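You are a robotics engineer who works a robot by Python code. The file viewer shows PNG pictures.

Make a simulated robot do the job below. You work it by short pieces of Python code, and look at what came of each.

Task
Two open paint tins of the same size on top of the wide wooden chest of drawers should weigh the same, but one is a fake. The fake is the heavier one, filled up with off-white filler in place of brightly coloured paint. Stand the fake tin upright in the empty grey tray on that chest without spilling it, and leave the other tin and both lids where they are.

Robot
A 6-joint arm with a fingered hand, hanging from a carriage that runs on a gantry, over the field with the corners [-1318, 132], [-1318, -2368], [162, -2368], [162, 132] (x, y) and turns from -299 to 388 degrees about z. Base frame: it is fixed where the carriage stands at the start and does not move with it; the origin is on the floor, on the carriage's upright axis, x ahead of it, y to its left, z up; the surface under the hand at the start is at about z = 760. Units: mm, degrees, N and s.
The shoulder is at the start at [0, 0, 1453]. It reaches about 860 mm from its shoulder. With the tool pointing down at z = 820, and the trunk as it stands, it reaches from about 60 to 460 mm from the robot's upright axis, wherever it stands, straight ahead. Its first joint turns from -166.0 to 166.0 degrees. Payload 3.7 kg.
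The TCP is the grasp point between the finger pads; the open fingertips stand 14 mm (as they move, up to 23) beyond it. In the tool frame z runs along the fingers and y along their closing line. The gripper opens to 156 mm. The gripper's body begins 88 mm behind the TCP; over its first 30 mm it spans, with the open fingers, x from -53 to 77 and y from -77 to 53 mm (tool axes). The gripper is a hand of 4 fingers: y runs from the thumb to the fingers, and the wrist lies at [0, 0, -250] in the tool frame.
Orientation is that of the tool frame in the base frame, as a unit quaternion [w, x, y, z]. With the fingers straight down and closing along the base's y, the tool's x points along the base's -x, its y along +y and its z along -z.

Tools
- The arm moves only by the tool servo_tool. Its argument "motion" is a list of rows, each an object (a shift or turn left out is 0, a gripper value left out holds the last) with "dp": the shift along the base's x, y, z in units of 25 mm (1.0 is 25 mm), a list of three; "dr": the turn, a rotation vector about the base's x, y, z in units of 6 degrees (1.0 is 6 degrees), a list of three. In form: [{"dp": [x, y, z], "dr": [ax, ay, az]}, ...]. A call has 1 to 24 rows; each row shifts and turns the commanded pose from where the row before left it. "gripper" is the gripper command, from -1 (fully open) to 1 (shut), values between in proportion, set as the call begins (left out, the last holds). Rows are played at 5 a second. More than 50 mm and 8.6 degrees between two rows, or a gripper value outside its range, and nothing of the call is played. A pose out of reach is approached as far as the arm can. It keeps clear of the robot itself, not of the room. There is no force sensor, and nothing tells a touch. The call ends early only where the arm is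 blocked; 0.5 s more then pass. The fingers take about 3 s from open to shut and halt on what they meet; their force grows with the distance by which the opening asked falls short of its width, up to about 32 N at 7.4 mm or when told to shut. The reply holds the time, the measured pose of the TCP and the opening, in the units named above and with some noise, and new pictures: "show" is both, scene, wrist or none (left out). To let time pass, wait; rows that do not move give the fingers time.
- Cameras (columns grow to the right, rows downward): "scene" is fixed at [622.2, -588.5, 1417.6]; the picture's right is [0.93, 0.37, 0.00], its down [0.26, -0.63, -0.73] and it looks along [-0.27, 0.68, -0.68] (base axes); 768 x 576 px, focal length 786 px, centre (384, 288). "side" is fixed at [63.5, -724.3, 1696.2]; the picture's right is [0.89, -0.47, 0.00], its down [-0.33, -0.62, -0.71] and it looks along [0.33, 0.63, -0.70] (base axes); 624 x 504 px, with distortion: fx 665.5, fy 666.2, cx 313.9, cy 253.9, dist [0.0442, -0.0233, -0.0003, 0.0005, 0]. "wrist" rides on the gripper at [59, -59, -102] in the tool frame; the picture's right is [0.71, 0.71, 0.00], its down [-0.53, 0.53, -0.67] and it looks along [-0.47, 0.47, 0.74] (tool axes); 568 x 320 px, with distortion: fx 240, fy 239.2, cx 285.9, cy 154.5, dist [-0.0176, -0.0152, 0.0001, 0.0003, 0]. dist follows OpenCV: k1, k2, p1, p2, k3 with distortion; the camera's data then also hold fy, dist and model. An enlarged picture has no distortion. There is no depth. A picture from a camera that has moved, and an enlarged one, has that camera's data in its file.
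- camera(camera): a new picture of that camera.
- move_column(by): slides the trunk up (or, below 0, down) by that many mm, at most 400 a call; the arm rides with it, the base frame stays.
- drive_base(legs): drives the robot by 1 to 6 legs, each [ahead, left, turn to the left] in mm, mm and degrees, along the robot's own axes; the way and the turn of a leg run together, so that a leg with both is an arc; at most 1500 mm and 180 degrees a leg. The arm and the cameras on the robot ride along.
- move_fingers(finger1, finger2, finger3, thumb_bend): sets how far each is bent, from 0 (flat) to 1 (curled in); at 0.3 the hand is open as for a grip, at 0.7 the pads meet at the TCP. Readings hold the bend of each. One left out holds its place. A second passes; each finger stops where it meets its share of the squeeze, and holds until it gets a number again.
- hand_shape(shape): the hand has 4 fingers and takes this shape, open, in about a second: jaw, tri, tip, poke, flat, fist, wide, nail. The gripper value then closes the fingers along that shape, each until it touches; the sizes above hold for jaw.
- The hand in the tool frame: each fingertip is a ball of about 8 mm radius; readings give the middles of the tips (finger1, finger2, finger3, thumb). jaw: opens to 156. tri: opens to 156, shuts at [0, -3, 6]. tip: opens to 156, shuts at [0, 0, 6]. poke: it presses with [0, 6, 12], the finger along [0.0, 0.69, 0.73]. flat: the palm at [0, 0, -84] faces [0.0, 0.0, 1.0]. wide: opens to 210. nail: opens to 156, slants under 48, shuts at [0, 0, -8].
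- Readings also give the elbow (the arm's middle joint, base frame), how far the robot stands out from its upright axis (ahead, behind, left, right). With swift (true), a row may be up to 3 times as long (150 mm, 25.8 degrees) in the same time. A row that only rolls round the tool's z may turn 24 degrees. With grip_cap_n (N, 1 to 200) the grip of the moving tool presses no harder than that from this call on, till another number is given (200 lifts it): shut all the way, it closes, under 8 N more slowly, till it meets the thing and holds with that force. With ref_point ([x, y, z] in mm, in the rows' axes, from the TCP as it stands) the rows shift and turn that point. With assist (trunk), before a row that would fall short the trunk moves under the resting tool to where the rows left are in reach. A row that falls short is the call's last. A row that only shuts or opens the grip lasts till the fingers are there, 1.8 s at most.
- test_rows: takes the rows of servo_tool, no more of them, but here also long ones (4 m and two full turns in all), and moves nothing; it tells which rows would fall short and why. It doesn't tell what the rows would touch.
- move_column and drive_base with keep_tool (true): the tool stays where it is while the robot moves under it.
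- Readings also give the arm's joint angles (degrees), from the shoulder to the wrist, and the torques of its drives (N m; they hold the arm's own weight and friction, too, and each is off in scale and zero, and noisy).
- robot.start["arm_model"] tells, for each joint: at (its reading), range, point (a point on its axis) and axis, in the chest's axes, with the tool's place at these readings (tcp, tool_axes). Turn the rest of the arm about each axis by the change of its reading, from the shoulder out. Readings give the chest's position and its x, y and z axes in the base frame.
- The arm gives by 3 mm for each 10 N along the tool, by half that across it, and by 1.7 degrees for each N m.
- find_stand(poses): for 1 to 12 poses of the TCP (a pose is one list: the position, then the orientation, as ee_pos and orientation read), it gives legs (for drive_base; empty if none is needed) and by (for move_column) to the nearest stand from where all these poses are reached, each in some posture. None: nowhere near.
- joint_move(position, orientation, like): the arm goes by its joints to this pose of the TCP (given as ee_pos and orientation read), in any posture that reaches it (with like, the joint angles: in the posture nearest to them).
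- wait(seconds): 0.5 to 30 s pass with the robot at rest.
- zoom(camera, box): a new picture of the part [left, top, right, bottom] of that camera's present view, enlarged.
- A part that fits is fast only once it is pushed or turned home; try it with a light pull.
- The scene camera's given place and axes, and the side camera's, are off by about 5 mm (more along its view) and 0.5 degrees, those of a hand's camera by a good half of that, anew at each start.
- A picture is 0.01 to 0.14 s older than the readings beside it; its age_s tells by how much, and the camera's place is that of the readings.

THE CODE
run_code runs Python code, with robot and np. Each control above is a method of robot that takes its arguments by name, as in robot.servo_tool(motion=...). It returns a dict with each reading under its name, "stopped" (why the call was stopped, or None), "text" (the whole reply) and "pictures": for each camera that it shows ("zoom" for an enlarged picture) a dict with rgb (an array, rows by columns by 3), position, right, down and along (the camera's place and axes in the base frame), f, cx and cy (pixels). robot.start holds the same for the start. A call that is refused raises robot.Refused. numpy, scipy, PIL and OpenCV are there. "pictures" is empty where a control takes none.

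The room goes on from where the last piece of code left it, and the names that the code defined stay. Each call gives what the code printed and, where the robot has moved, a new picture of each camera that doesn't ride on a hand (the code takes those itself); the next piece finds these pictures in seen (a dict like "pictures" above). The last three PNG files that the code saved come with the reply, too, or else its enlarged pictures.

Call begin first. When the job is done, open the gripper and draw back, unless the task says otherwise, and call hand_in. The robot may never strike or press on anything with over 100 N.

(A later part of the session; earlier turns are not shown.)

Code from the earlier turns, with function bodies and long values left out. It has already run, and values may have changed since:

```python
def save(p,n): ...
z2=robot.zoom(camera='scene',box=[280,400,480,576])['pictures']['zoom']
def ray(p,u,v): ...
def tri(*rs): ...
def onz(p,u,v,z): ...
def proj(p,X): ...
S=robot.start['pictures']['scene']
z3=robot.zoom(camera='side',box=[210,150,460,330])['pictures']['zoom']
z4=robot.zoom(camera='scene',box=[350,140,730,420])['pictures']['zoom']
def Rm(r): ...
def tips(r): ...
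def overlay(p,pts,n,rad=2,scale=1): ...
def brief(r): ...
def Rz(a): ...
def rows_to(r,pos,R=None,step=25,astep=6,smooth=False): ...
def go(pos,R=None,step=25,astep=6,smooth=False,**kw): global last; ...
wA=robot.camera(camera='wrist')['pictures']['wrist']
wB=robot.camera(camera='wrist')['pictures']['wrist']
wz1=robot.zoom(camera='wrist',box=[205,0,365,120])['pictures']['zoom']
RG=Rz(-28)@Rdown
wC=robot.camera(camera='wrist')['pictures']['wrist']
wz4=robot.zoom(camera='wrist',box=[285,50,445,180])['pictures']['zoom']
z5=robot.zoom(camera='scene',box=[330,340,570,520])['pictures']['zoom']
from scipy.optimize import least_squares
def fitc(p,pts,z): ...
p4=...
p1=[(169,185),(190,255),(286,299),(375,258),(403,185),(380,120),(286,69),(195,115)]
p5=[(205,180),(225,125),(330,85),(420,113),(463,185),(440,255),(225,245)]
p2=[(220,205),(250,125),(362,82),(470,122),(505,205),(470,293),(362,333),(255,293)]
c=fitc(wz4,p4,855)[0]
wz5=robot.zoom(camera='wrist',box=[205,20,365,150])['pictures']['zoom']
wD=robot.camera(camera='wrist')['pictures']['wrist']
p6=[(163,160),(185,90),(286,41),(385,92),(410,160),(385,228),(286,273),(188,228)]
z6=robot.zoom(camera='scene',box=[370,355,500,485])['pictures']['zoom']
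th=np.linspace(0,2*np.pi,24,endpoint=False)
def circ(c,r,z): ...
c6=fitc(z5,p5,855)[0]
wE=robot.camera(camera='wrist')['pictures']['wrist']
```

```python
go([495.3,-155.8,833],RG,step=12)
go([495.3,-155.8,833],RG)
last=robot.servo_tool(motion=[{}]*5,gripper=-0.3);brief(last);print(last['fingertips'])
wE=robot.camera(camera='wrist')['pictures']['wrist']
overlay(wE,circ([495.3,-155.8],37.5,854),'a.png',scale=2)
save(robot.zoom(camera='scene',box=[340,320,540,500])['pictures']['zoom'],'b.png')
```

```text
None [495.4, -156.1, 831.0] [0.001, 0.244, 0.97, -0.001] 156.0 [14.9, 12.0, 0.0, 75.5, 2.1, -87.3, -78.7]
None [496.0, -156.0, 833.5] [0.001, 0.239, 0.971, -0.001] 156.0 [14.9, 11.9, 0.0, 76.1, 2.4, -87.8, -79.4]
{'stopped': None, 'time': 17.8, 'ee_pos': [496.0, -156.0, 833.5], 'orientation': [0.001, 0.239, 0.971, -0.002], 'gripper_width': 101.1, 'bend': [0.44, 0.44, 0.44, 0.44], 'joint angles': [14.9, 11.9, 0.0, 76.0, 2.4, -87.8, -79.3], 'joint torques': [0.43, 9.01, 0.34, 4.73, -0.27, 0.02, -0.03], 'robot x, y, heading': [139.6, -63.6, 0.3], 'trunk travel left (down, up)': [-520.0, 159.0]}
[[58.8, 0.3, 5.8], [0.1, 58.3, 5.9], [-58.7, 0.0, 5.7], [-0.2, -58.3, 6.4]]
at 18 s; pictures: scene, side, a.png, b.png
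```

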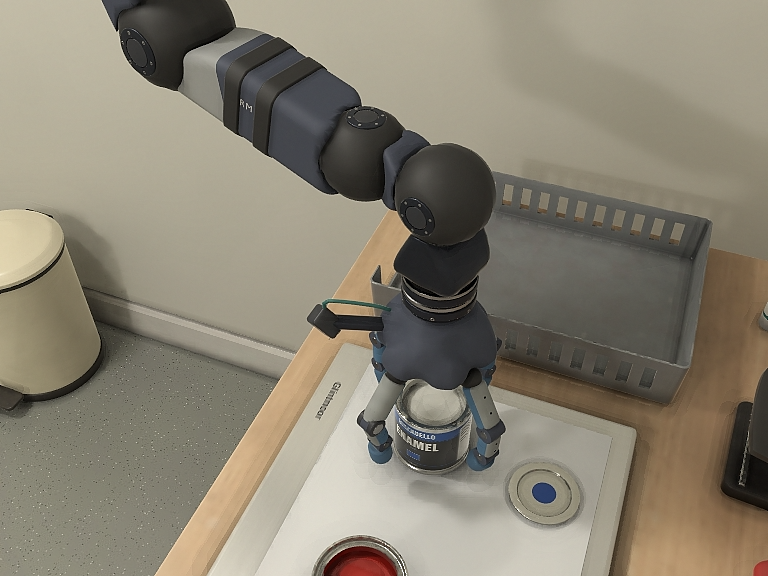

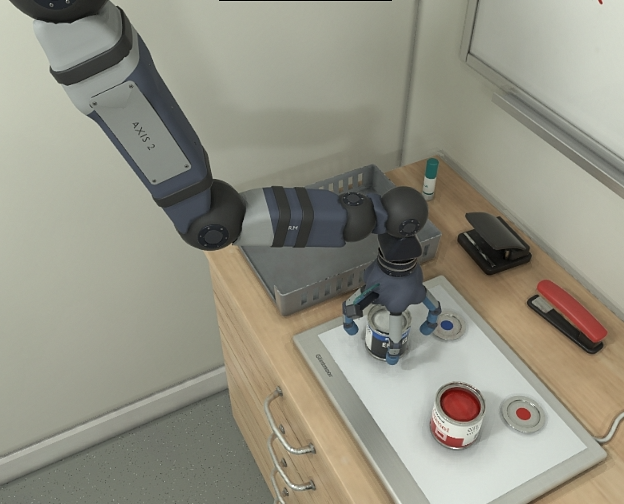

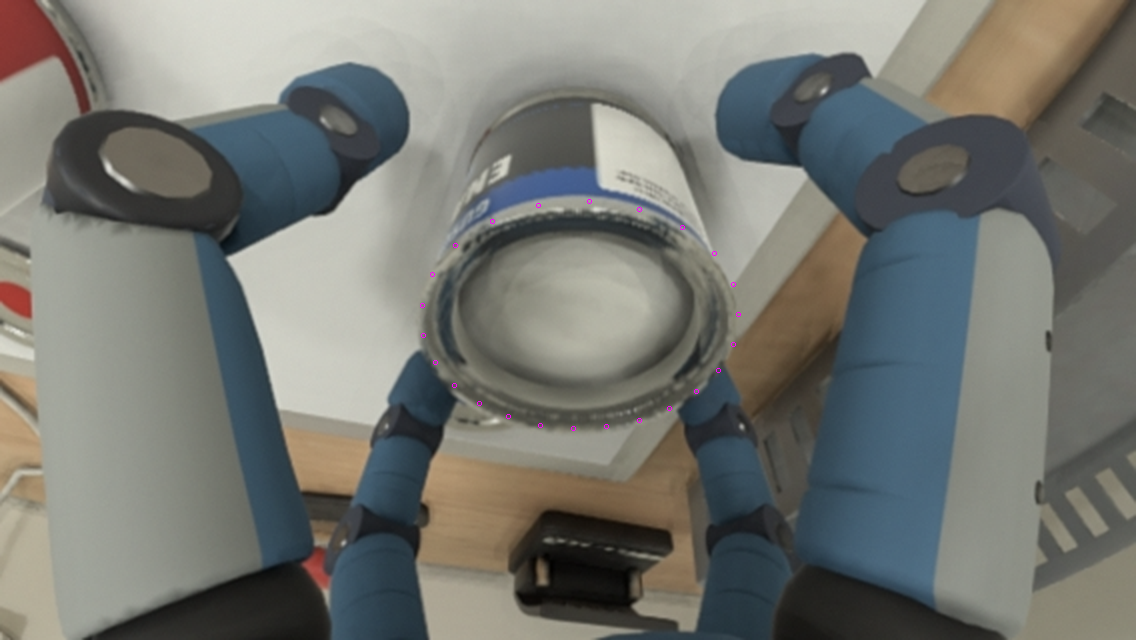

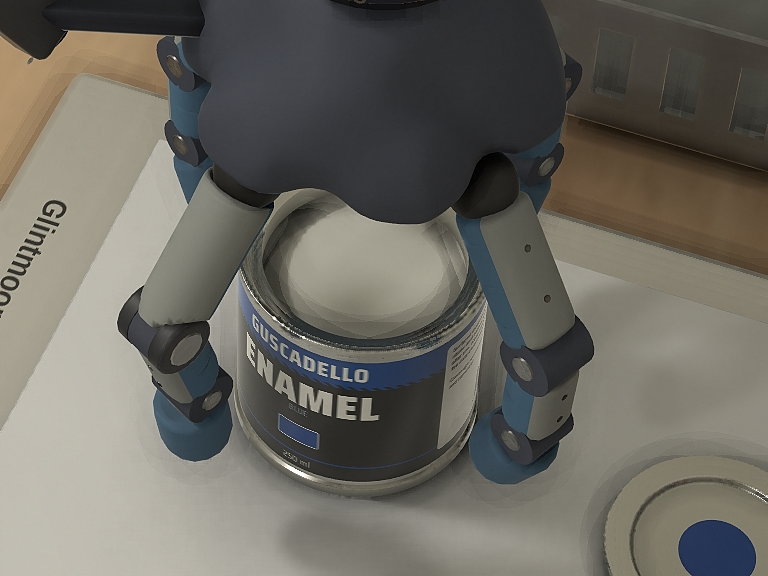

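```python
tq0=np.mean([robot.wait(seconds=0.5)['joint torques'] for _ in range(2)],0)
last=robot.servo_tool(motion=[{}]*4,gripper=-0.05);brief(last)
last=robot.servo_tool(motion=[{}]*8,gripper=1);brief(last);print(last['fingertips'])
wF=robot.camera(camera='wrist')['pictures']['wrist']
overlay(wF,circ([495.3,-155.8],37.5,854),'a.png',scale=2)
p=np.array(last['ee_pos'])
for tgt in ([525,105],[515,100]):
    print(robot.test_rows(motion=[{'dp':[0,0,(920-p[2])/25]},{'dp':[(tgt[0]-p[0])/25,(tgt[1]-p[1])/25,0]},{'dp':[0,0,(805-920)/25]}])['text'])
```

```text
{'stopped': None, 'time': 20.6, 'ee_pos': [496.0, -156.0, 833.5], 'orientation': [0.001, 0.239, 0.971, -0.002], 'gripper_width': 81.6, 'bend': [0.49, 0.49, 0.49, 0.49], 'joint angles': [14.9, 11.9, 0.0, 76.0, 2.4, -87.8, -79.3], 'joint torques': [0.54, 8.85, 0.24, 4.84, -0.13, 0.07, -0.01], 'robot x, y, heading': [139.6, -63.6, 0.3], 'trunk travel left (down, up)': [-520.0, 159.0]}
{'stopped': None, 'time': 23.4, 'ee_pos': [496.2, -156.2, 832.8], 'orientation': [0.0, 0.239, 0.971, -0.002], 'gripper_width': 64.1, 'bend': [0.54, 0.51, 0.54, 0.55], 'joint angles': [14.9, 11.9, 0.0, 75.9, 2.3, -87.7, -79.3], 'joint torques': [0.06, 9.5, 0.31, 5.23, -0.27, 0.07, 0.01], 'robot x, y, heading': [139.6, -63.6, 0.3], 'trunk travel left (down, up)': [-520.0, 159.0]}
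[[41.0, 0.3, 6.0], [0.5, 45.7, 5.7], [-39.0, 0.0, 5.3], [0.0, -35.3, 4.1]]
every row is in reach
fingertips at the last pose, as now bent (base frame): [[488.0, 124.0, 800.0], [545.0, 145.0, 800.0], [559.0, 87.0, 801.0], [508.0, 74.0, 801.0]]
every row is in reach
fingertips at the last pose, as now bent (base frame): [[478.0, 119.0, 800.0], [535.0, 140.0, 800.0], [549.0, 82.0, 801.0], [498.0, 69.0, 801.0]]
at 23 s; pictures: scene, side, a.png
```

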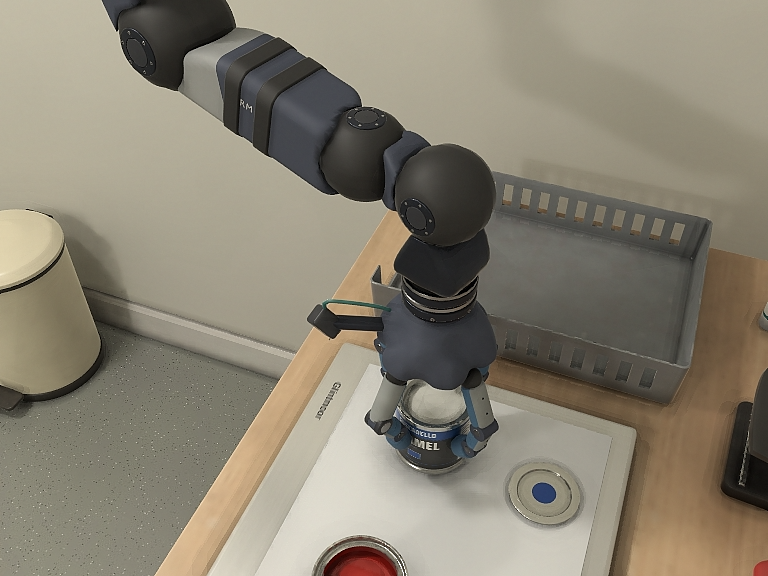

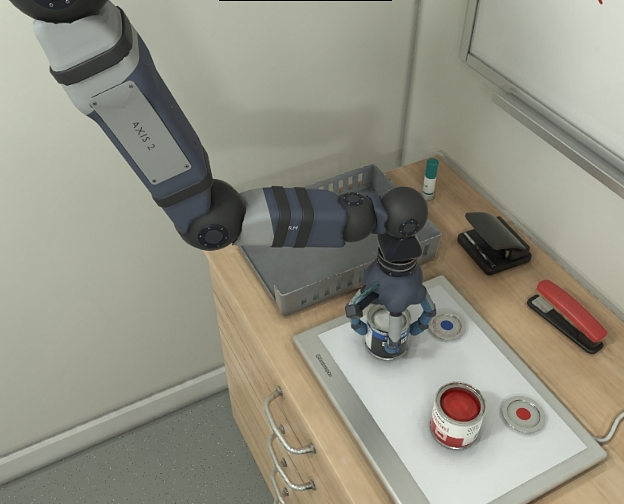

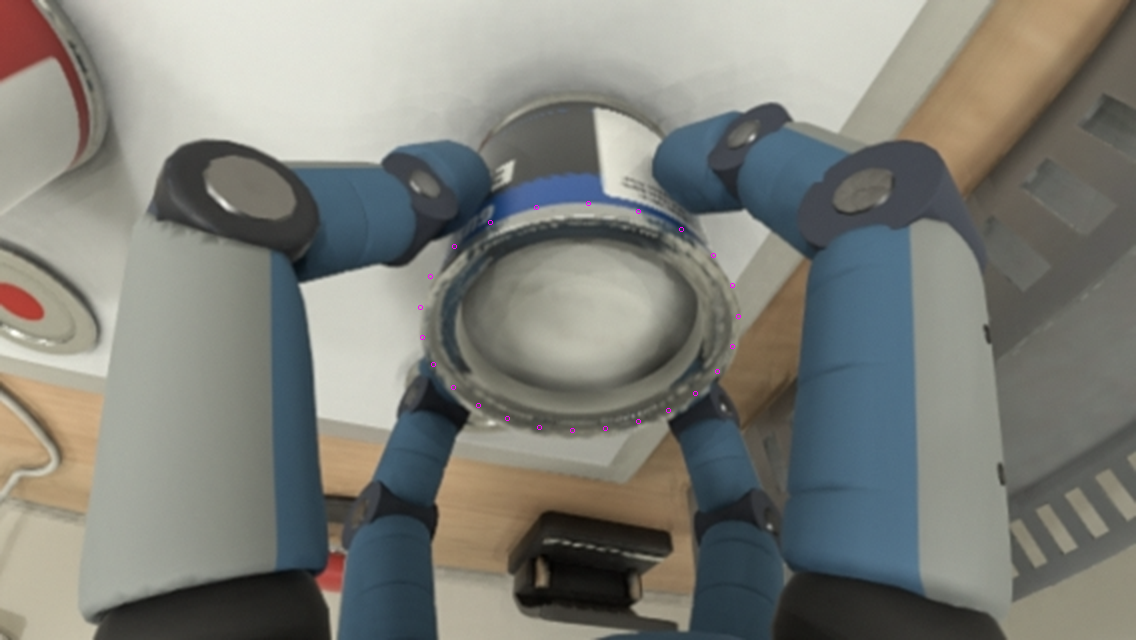

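```python
pg=np.array(last['ee_pos']);Rg=Rm(last)
go(pg+[0,0,20],None,step=4,smooth=True)
last=robot.wait(seconds=1);brief(last);print(last['fingertips'],tq0)
wG=robot.camera(camera='wrist')['pictures']['wrist']
off=np.array(last['ee_pos'])-pg
overlay(wG,circ([495.3,-155.8],37.5,854)+off,'a.png',scale=2)
save(robot.zoom(camera='scene',box=[340,320,540,500])['pictures']['zoom'],'b.png')
save(robot.zoom(camera='side',box=[330,270,450,380])['pictures']['zoom'],'c.png')
```

```text
None [494.4, -156.7, 853.4] [0.001, 0.239, 0.971, -0.002] 64.1 [15.9, 11.5, 0.0, 81.0, -2.3, -92.4, -75.6]
{'stopped': None, 'time': 26.5, 'ee_pos': [494.3, -156.7, 853.7], 'orientation': [0.001, 0.239, 0.971, -0.002], 'gripper_width': 64.2, 'bend': [0.54, 0.51, 0.54, 0.55], 'joint angles': [15.9, 11.4, 0.0, 81.1, -2.3, -92.4, -75.7], 'joint torques': [-0.35, 9.7, -0.2, 5.18, -0.17, 0.01, 0.01], 'robot x, y, heading': [139.6, -63.6, 0.3], 'trunk travel left (down, up)': [-520.0, 159.0]}
[[39.8, 0.4, 5.8], [-0.5, 45.7, 6.5], [-39.0, 0.0, 5.3], [0.0, -35.3, 4.1]] [-0.32   8.665  0.155  4.865 -0.27   0.015 -0.02 ]
at 26 s; pictures: scene, side, a.png, b.png, c.png
```

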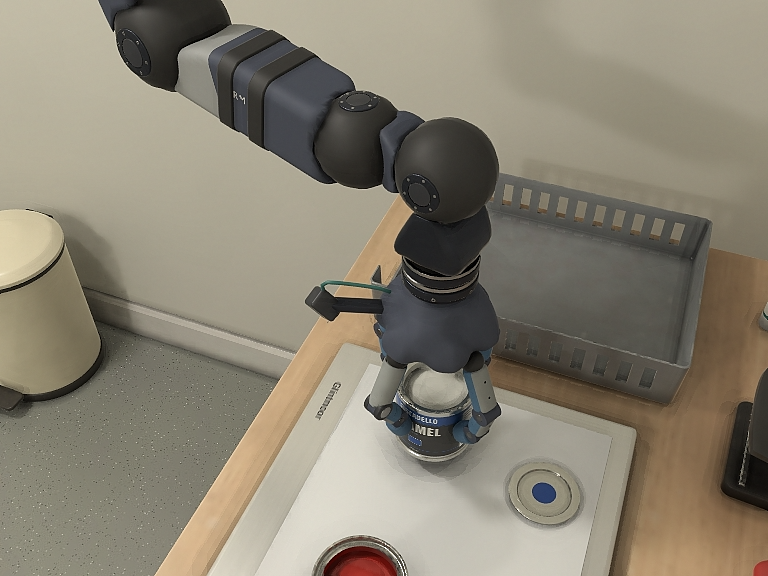

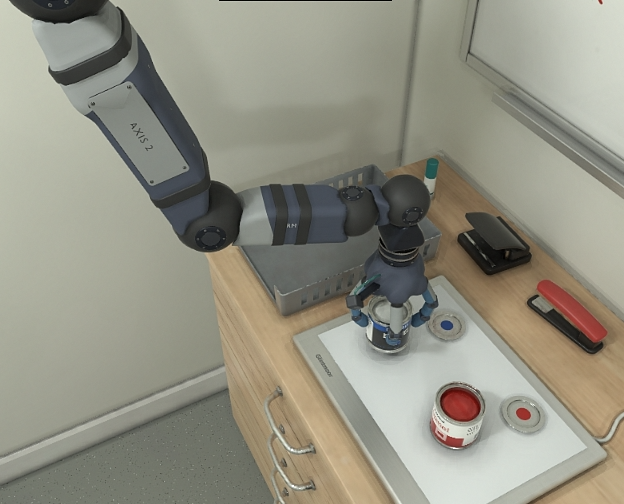

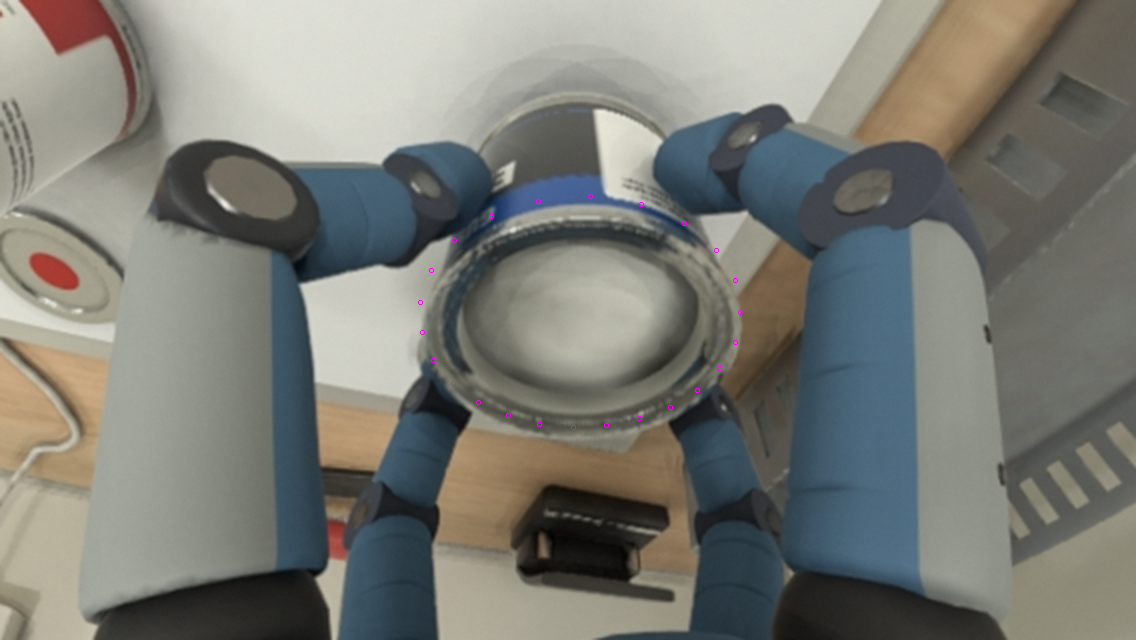

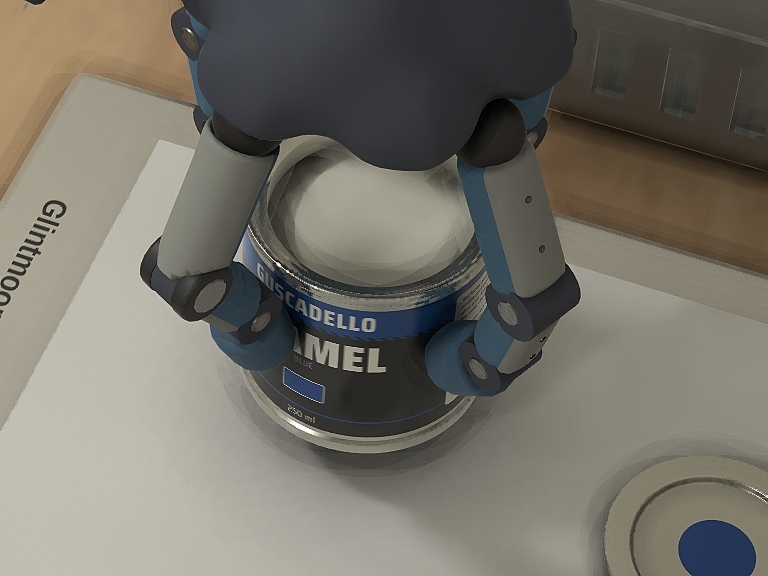

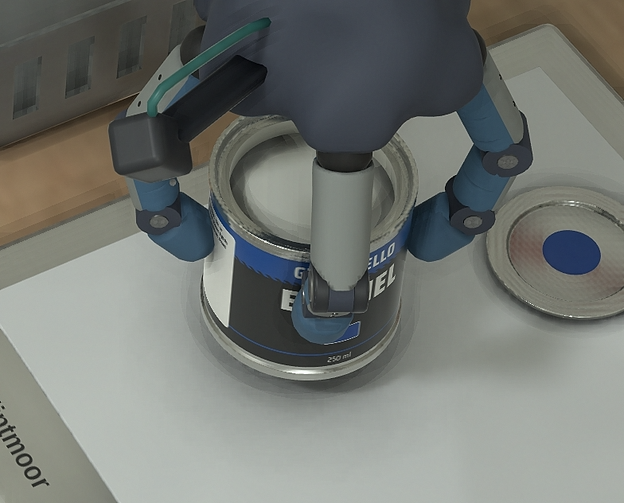

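```python
go([495,-156,922],RG,step=8,smooth=True)
wH=robot.camera(camera='wrist')['pictures']['wrist'];save(wH,'a.png')
go([505,-25,922],RG,step=9,smooth=True)
wI=robot.camera(camera='wrist')['pictures']['wrist'];save(wI,'b.png')
go([517,108,922],RG,step=9,smooth=True)
last=robot.wait(seconds=1);brief(last)
wJ=robot.camera(camera='wrist')['pictures']['wrist'];save(wJ,'c.png')
```

```text
None [495.5, -155.2, 921.9] [-0.001, 0.244, 0.97, 0.001] 64.2 [15.2, 12.0, 0.0, 95.0, 0.4, -107.0, -77.3]
None [505.8, -25.4, 922.9] [-0.001, 0.244, 0.97, 0.001] 64.2 [-5.2, 11.8, 0.0, 95.5, 0.3, -107.2, -56.9]
None [517.7, 109.0, 920.4] [0.0, 0.239, 0.971, 0.0] 63.6 [-23.8, 19.5, 0.0, 83.8, 0.2, -103.2, -38.6]
{'stopped': None, 'time': 40.9, 'ee_pos': [517.6, 108.8, 920.3], 'orientation': [0.0, 0.239, 0.971, 0.0], 'gripper_width': 63.6, 'bend': [0.54, 0.51, 0.54, 0.55], 'joint angles': [-23.8, 19.5, 0.0, 83.8, 0.2, -103.2, -38.6], 'joint torques': [0.22, 11.61, -0.21, 5.47, -0.27, -0.01, 0.03], 'robot x, y, heading': [139.6, -63.6, 0.3], 'trunk travel left (down, up)': [-520.0, 159.0]}
at 41 s; pictures: scene, side, a.png, b.png, c.png
```

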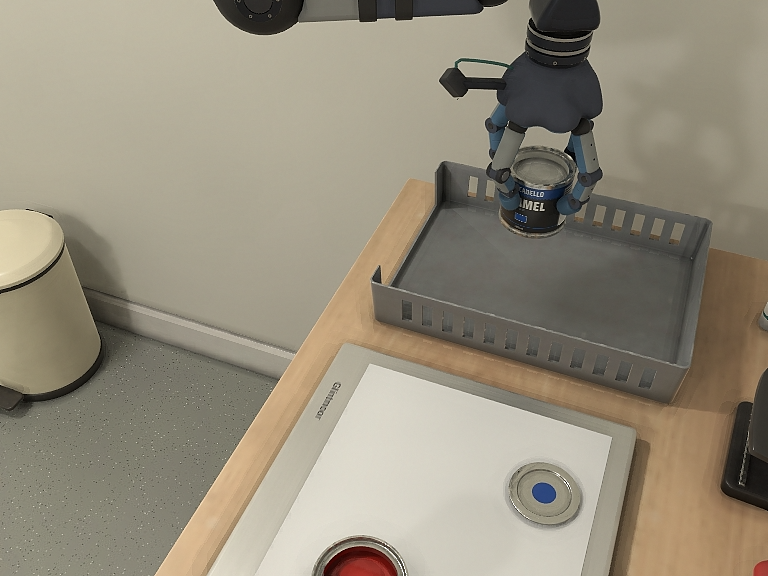

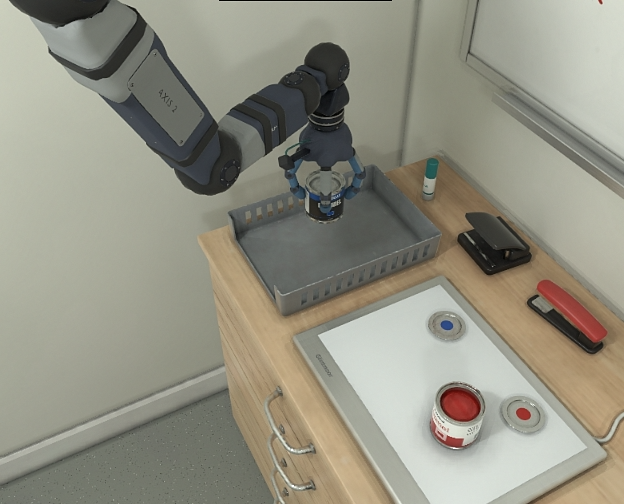

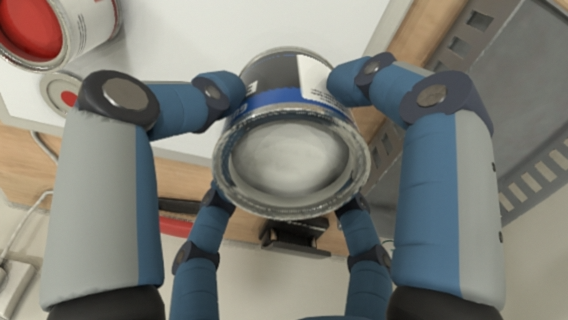

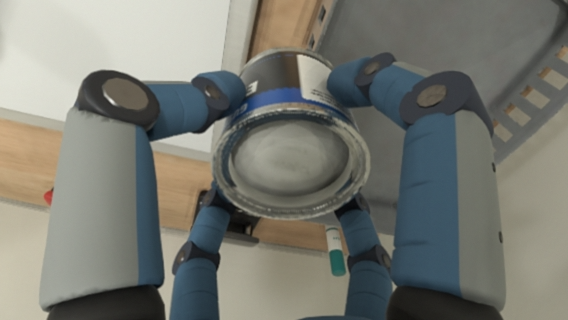

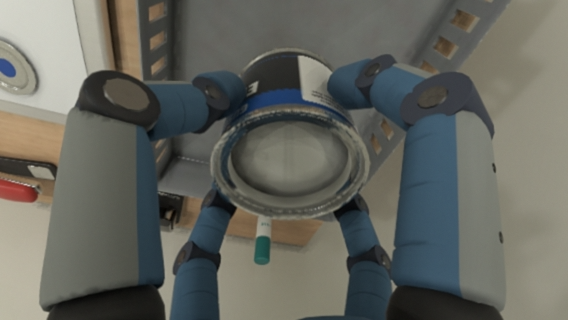

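```python
print('floor corner',tri(ray(z3,403,122),ray(z4,691,244)),tri(ray(z3,72,243),ray(z4,188,135)))
go([517,108,835],RG,step=7,smooth=True)
go([517,108,830],RG,step=2)
def tq(n=3):
    global last
    T=[];Z=[]
    for _ in range(n):
        last=robot.wait(seconds=0.5);T.append(last['joint torques']);Z.append(last['ee_pos'])
    return np.mean(T,0).round(2),np.mean(Z,0).round(1)
T0,Z=tq();print(T0,Z)
for i in range(10):
    last=robot.servo_tool(motion=[{'dp':[0,0,-1/25]}]*2)
    T,Z=tq(2);print(i,T,Z,last['gripper_width'],last['stopped'])
    if T[1]<T0[1]-1.5 and T[3]<T0[3]-0.6: break
save(robot.camera(camera='wrist')['pictures']['wrist'],'a.png')
save(robot.zoom(camera='scene',box=[440,170,620,330])['pictures']['zoom'],'b.png')
save(robot.zoom(camera='side',box=[260,170,380,290])['pictures']['zoom'],'c.png')
```

```text
floor corner (array([700.1, 219.4, 790.1]), [1.0, 1.0]) (array([385.1, 209.7, 790.3]), [0.4, 0.4])
None [517.4, 108.2, 834.3] [0.0, 0.239, 0.971, 0.0] 63.6 [-23.5, 20.6, 0.0, 63.7, -0.5, -84.3, -38.1]
None [516.9, 107.1, 831.8] [0.002, 0.243, 0.97, -0.003] 63.6 [-24.7, 20.7, 0.0, 62.6, 4.0, -83.3, -41.0]
[ 0.000e+00  1.154e+01  9.000e-02  5.270e+00 -2.400e-01  3.000e-02
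  1.000e-02] [517.1 107.2 831.9]
0 [ 2.50e-01  1.16e+01  1.00e-02  5.38e+00 -2.60e-01 -2.00e-02  2.00e-02] [517.3 108.6 829.2] 63.6 None
1 [ 0.02 11.7   0.14  5.18 -0.24  0.    0.08] [515.8 109.5 828.3] 63.6 None
2 [-1.200e-01  1.153e+01  3.000e-02  5.260e+00 -2.700e-01 -3.000e-02
  1.000e-02] [517.  108.6 826.4] 63.6 None
3 [-0.16 11.54 -0.02  5.5  -0.26  0.06  0.06] [516.8 107.7 824.2] 63.6 None
4 [ 0.08 11.27  0.28  5.46 -0.22  0.04  0.  ] [517.3 108.  821.6] 63.5 None
5 [ 0.11 11.83  0.38  5.   -0.23  0.06  0.02] [514.9 108.6 820. ] 63.5 None
6 [ 1.400e-01  1.164e+01  1.000e-01  5.280e+00 -2.400e-01  1.000e-02
 -2.000e-02] [515.3 108.1 818.3] 63.5 None
7 [ 1.000e-01  1.152e+01  1.200e-01  5.010e+00 -2.200e-01  1.000e-02
  2.000e-02] [515.4 107.  815.7] 63.1 None
8 [ 0.25 11.24  0.24  4.8  -0.32  0.03  0.03] [517.1 107.6 813.8] 63.1 None
9 [ 0.17 10.45  0.11  4.8  -0.22  0.22  0.04] [517.2 107.6 813.6] 63.1 None
at 64 s; pictures: scene, side, a.png, b.png, c.png
```

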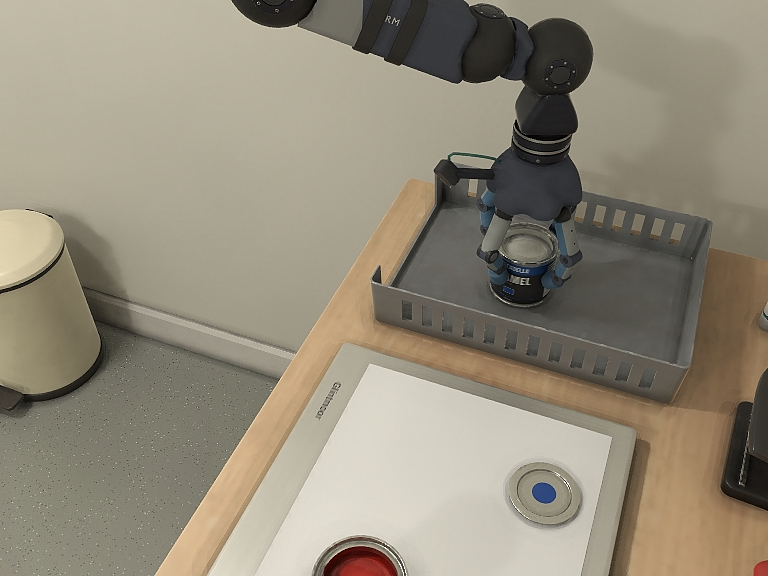

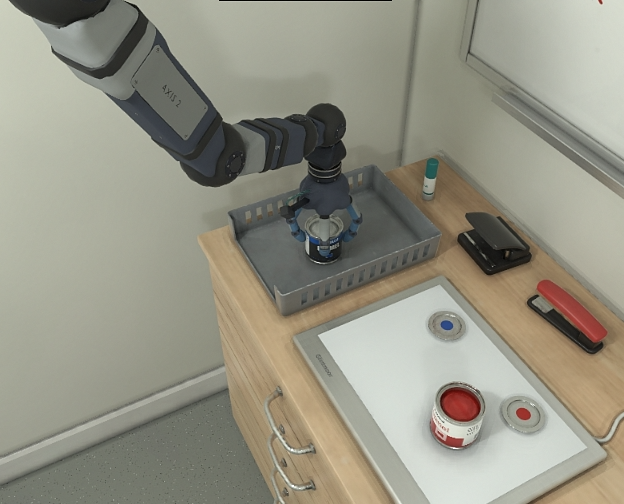

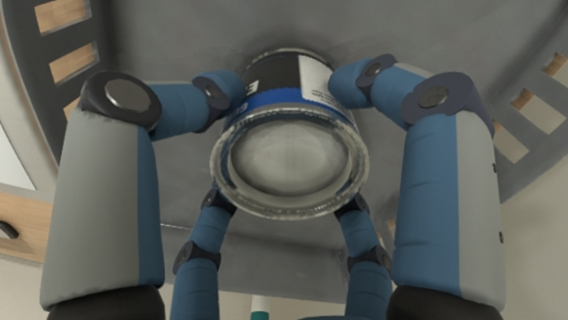

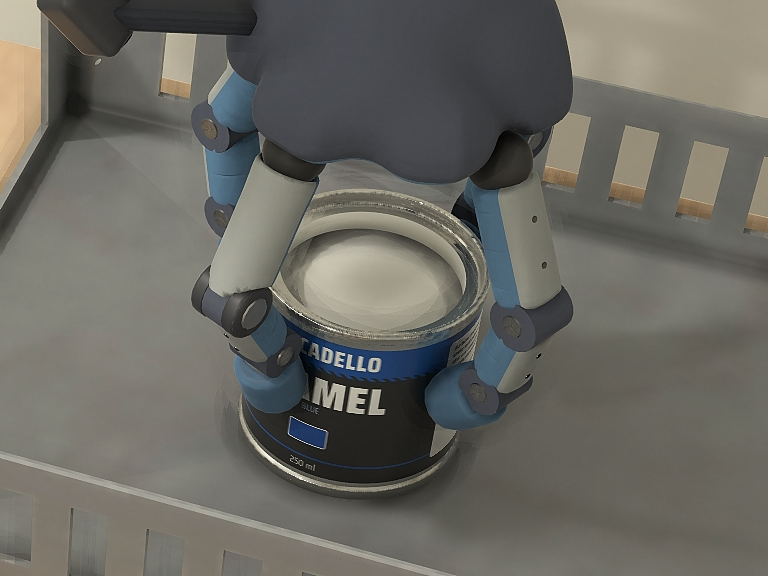

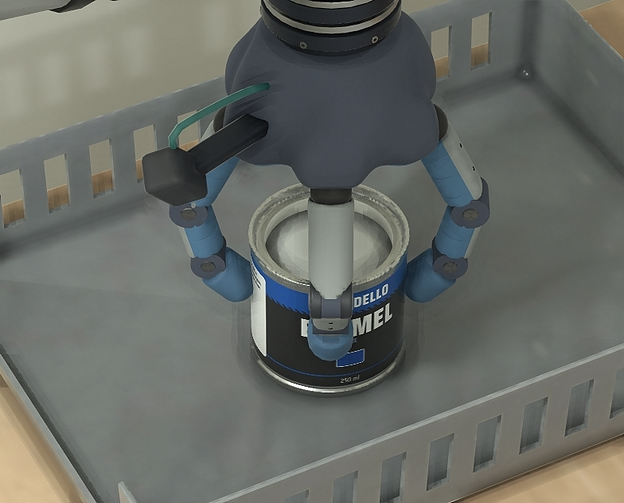

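```python
last=robot.servo_tool(motion=[{'dp':[0,0,-0.75/25]}]*2)
T,Z=tq(3);print(T0,T,Z,last['orientation'],last['gripper_width'])
```

```text
[ 0.000e+00  1.154e+01  9.000e-02  5.270e+00 -2.400e-01  3.000e-02
  1.000e-02] [ 0.48  9.31  0.05  3.35 -0.15  0.52 -0.01] [517.3 108.9 814.1] [0.002, 0.244, 0.97, -0.003] 63.2
at 66 s; pictures: scene, side
```

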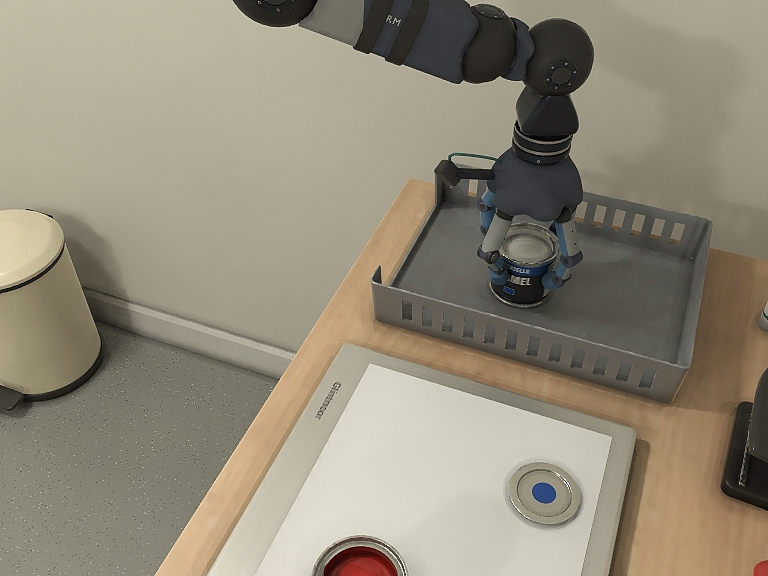

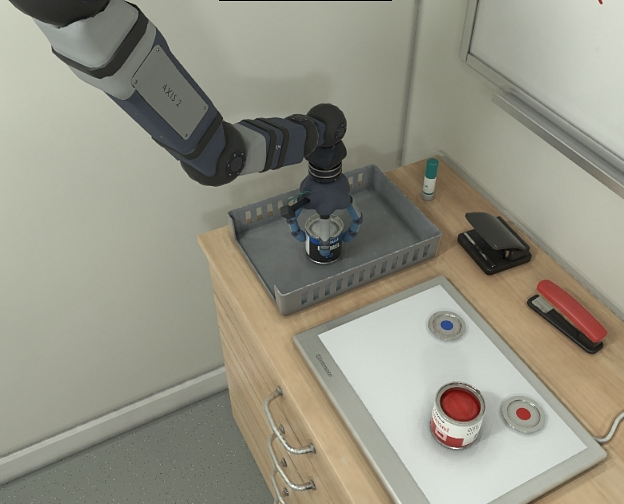

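```python
last=robot.servo_tool(motion=[{}]*4,gripper=0.1);print(last['gripper_width'],last['ee_pos'])
last=robot.servo_tool(motion=[{}]*4,gripper=-0.1);print(last['gripper_width'],last['ee_pos'])
last=robot.servo_tool(motion=[{}]*5,gripper=-0.55);brief(last);print(last['fingertips'])
save(robot.camera(camera='wrist')['pictures']['wrist'],'a.png')
save(robot.zoom(camera='side',box=[260,170,380,290])['pictures']['zoom'],'c.png')
```

```text
69.2 [515.9, 107.8, 809.7]
86.2 [515.9, 107.7, 809.7]
{'stopped': None, 'time': 75.2, 'ee_pos': [515.9, 107.7, 809.6], 'orientation': [0.003, 0.243, 0.97, -0.004], 'gripper_width': 115.2, 'bend': [0.39, 0.39, 0.39, 0.41], 'joint angles': [-24.3, 22.1, 0.0, 55.5, 2.1, -77.6, -39.4], 'joint torques': [0.07, 10.97, 0.52, 4.5, -0.22, -0.02, 0.03], 'robot x, y, heading': [139.6, -63.6, 0.3], 'trunk travel left (down, up)': [-520.0, 159.0]}
[[68.6, -0.5, 5.7], [-0.2, 67.8, 6.3], [-68.9, -1.0, 6.6], [0.1, -68.1, 6.1]]
at 75 s; pictures: scene, side, a.png, c.png
```

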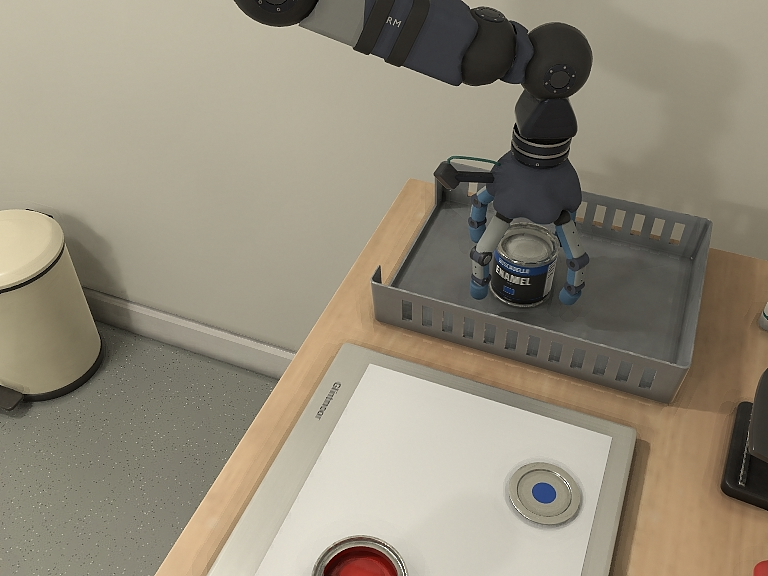

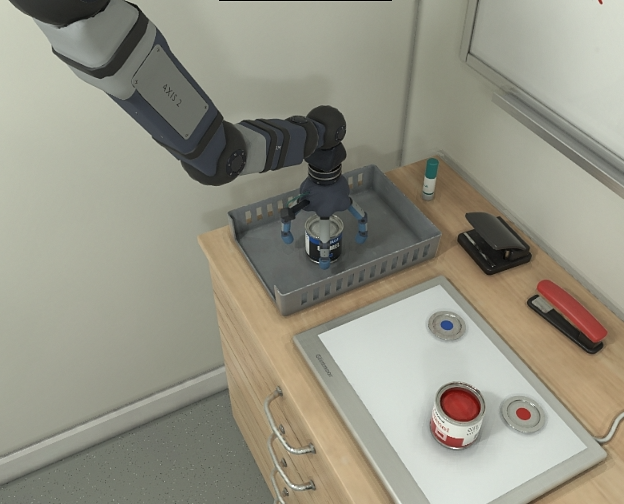

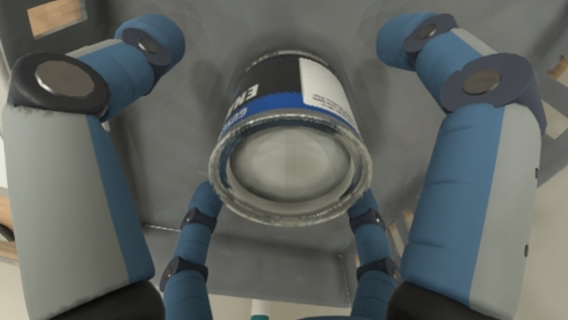

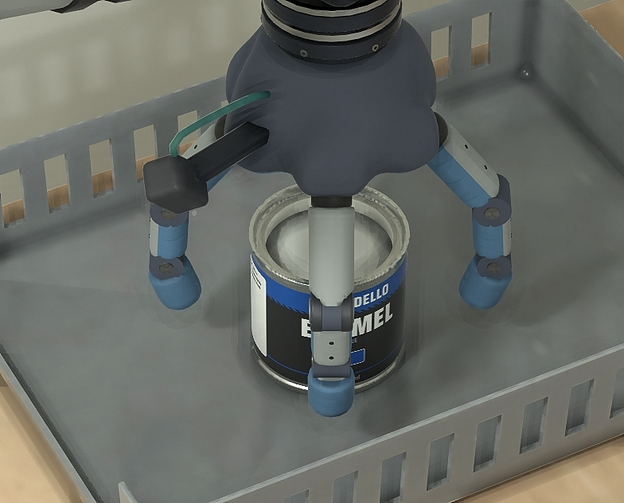

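```python
go([517,108,950],RG,step=12,smooth=True)
last=robot.servo_tool(motion=[{}]*4,gripper=-1)
last=robot.move_column(by=120);brief(last)
last=robot.drive_base(legs=[[-140,0,0]]);brief(last)
last=robot.wait(seconds=3)
save(robot.zoom(camera='scene',box=[350,140,730,420])['pictures']['zoom'],'a.png')
save(robot.zoom(camera='side',box=[350,310,530,470])['pictures']['zoom'],'b.png')
save(robot.zoom(camera='side',box=[270,190,380,280])['pictures']['zoom'],'c.png')
```

```text
None [519.0, 108.0, 952.0] [0.001, 0.243, 0.97, 0.001] 115.2 [-23.6, 20.3, 0.0, 88.9, 0.2, -109.2, -38.2]
{'stopped': None, 'time': 83.3, 'ee_pos': [518.3, 108.4, 1071.1], 'orientation': [0.001, 0.243, 0.97, 0.001], 'gripper_width': 154.6, 'bend': [0.3, 0.3, 0.3, 0.31], 'joint angles': [-23.6, 20.3, 0.0, 88.7, 0.2, -108.9, -38.2], 'joint torques': [0.27, 11.26, 0.12, 5.11, -0.24, -0.06, 0.06], 'robot x, y, heading': [139.6, -63.6, 0.3], 'trunk travel left (down, up)': [-640.0, 39.0]}
{'stopped': None, 'time': 84.9, 'ee_pos': [378.4, 106.9, 1071.2], 'orientation': [0.001, 0.243, 0.97, 0.001], 'gripper_width': 154.6, 'bend': [0.3, 0.3, 0.3, 0.31], 'joint angles': [-23.6, 20.3, 0.0, 88.8, 0.2, -109.0, -38.2], 'joint torques': [-0.11, 10.99, 0.27, 4.68, -0.16, -0.03, -0.03], 'robot x, y, heading': [0.5, -59.6, 0.2], 'trunk travel left (down, up)': [-640.0, 39.0]}
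at 88 s; pictures: scene, side, a.png, b.png, c.png
```

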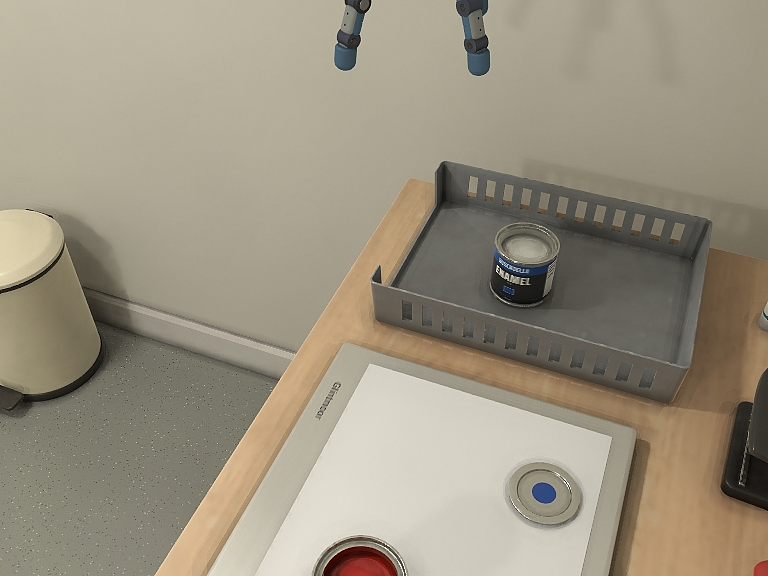

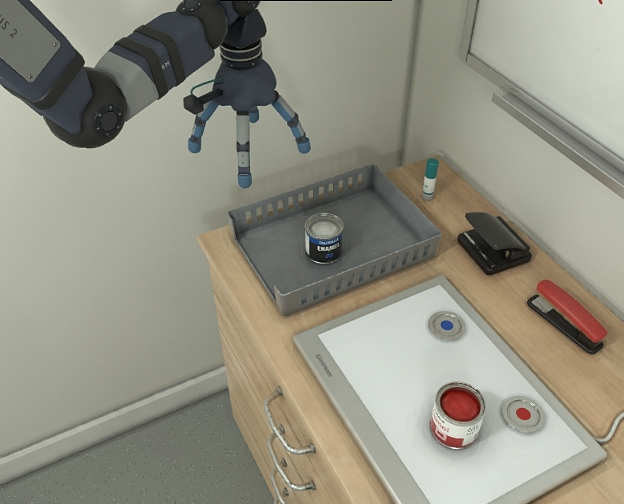

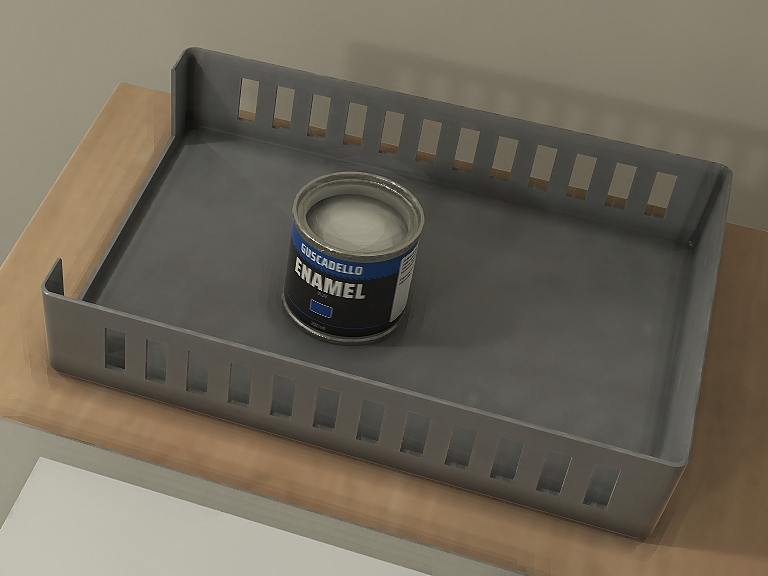

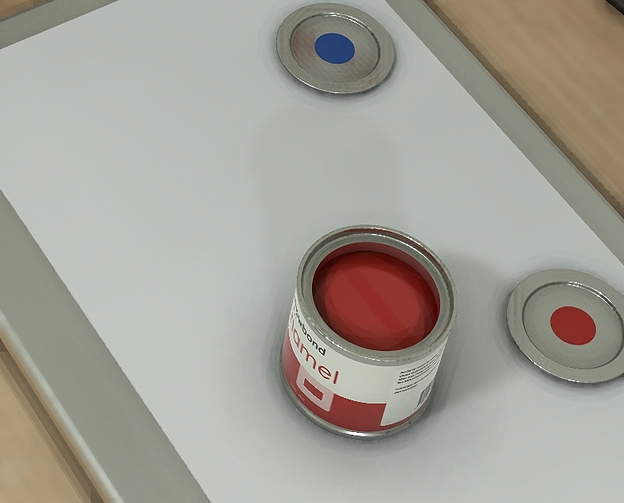

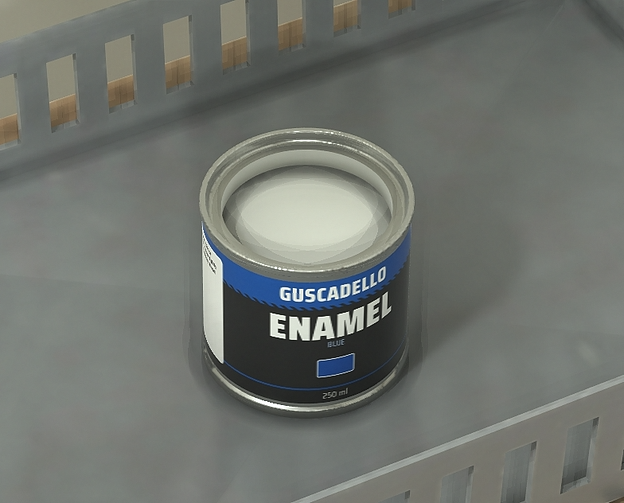

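Request:
hand_in()

```text
Handed in.
```

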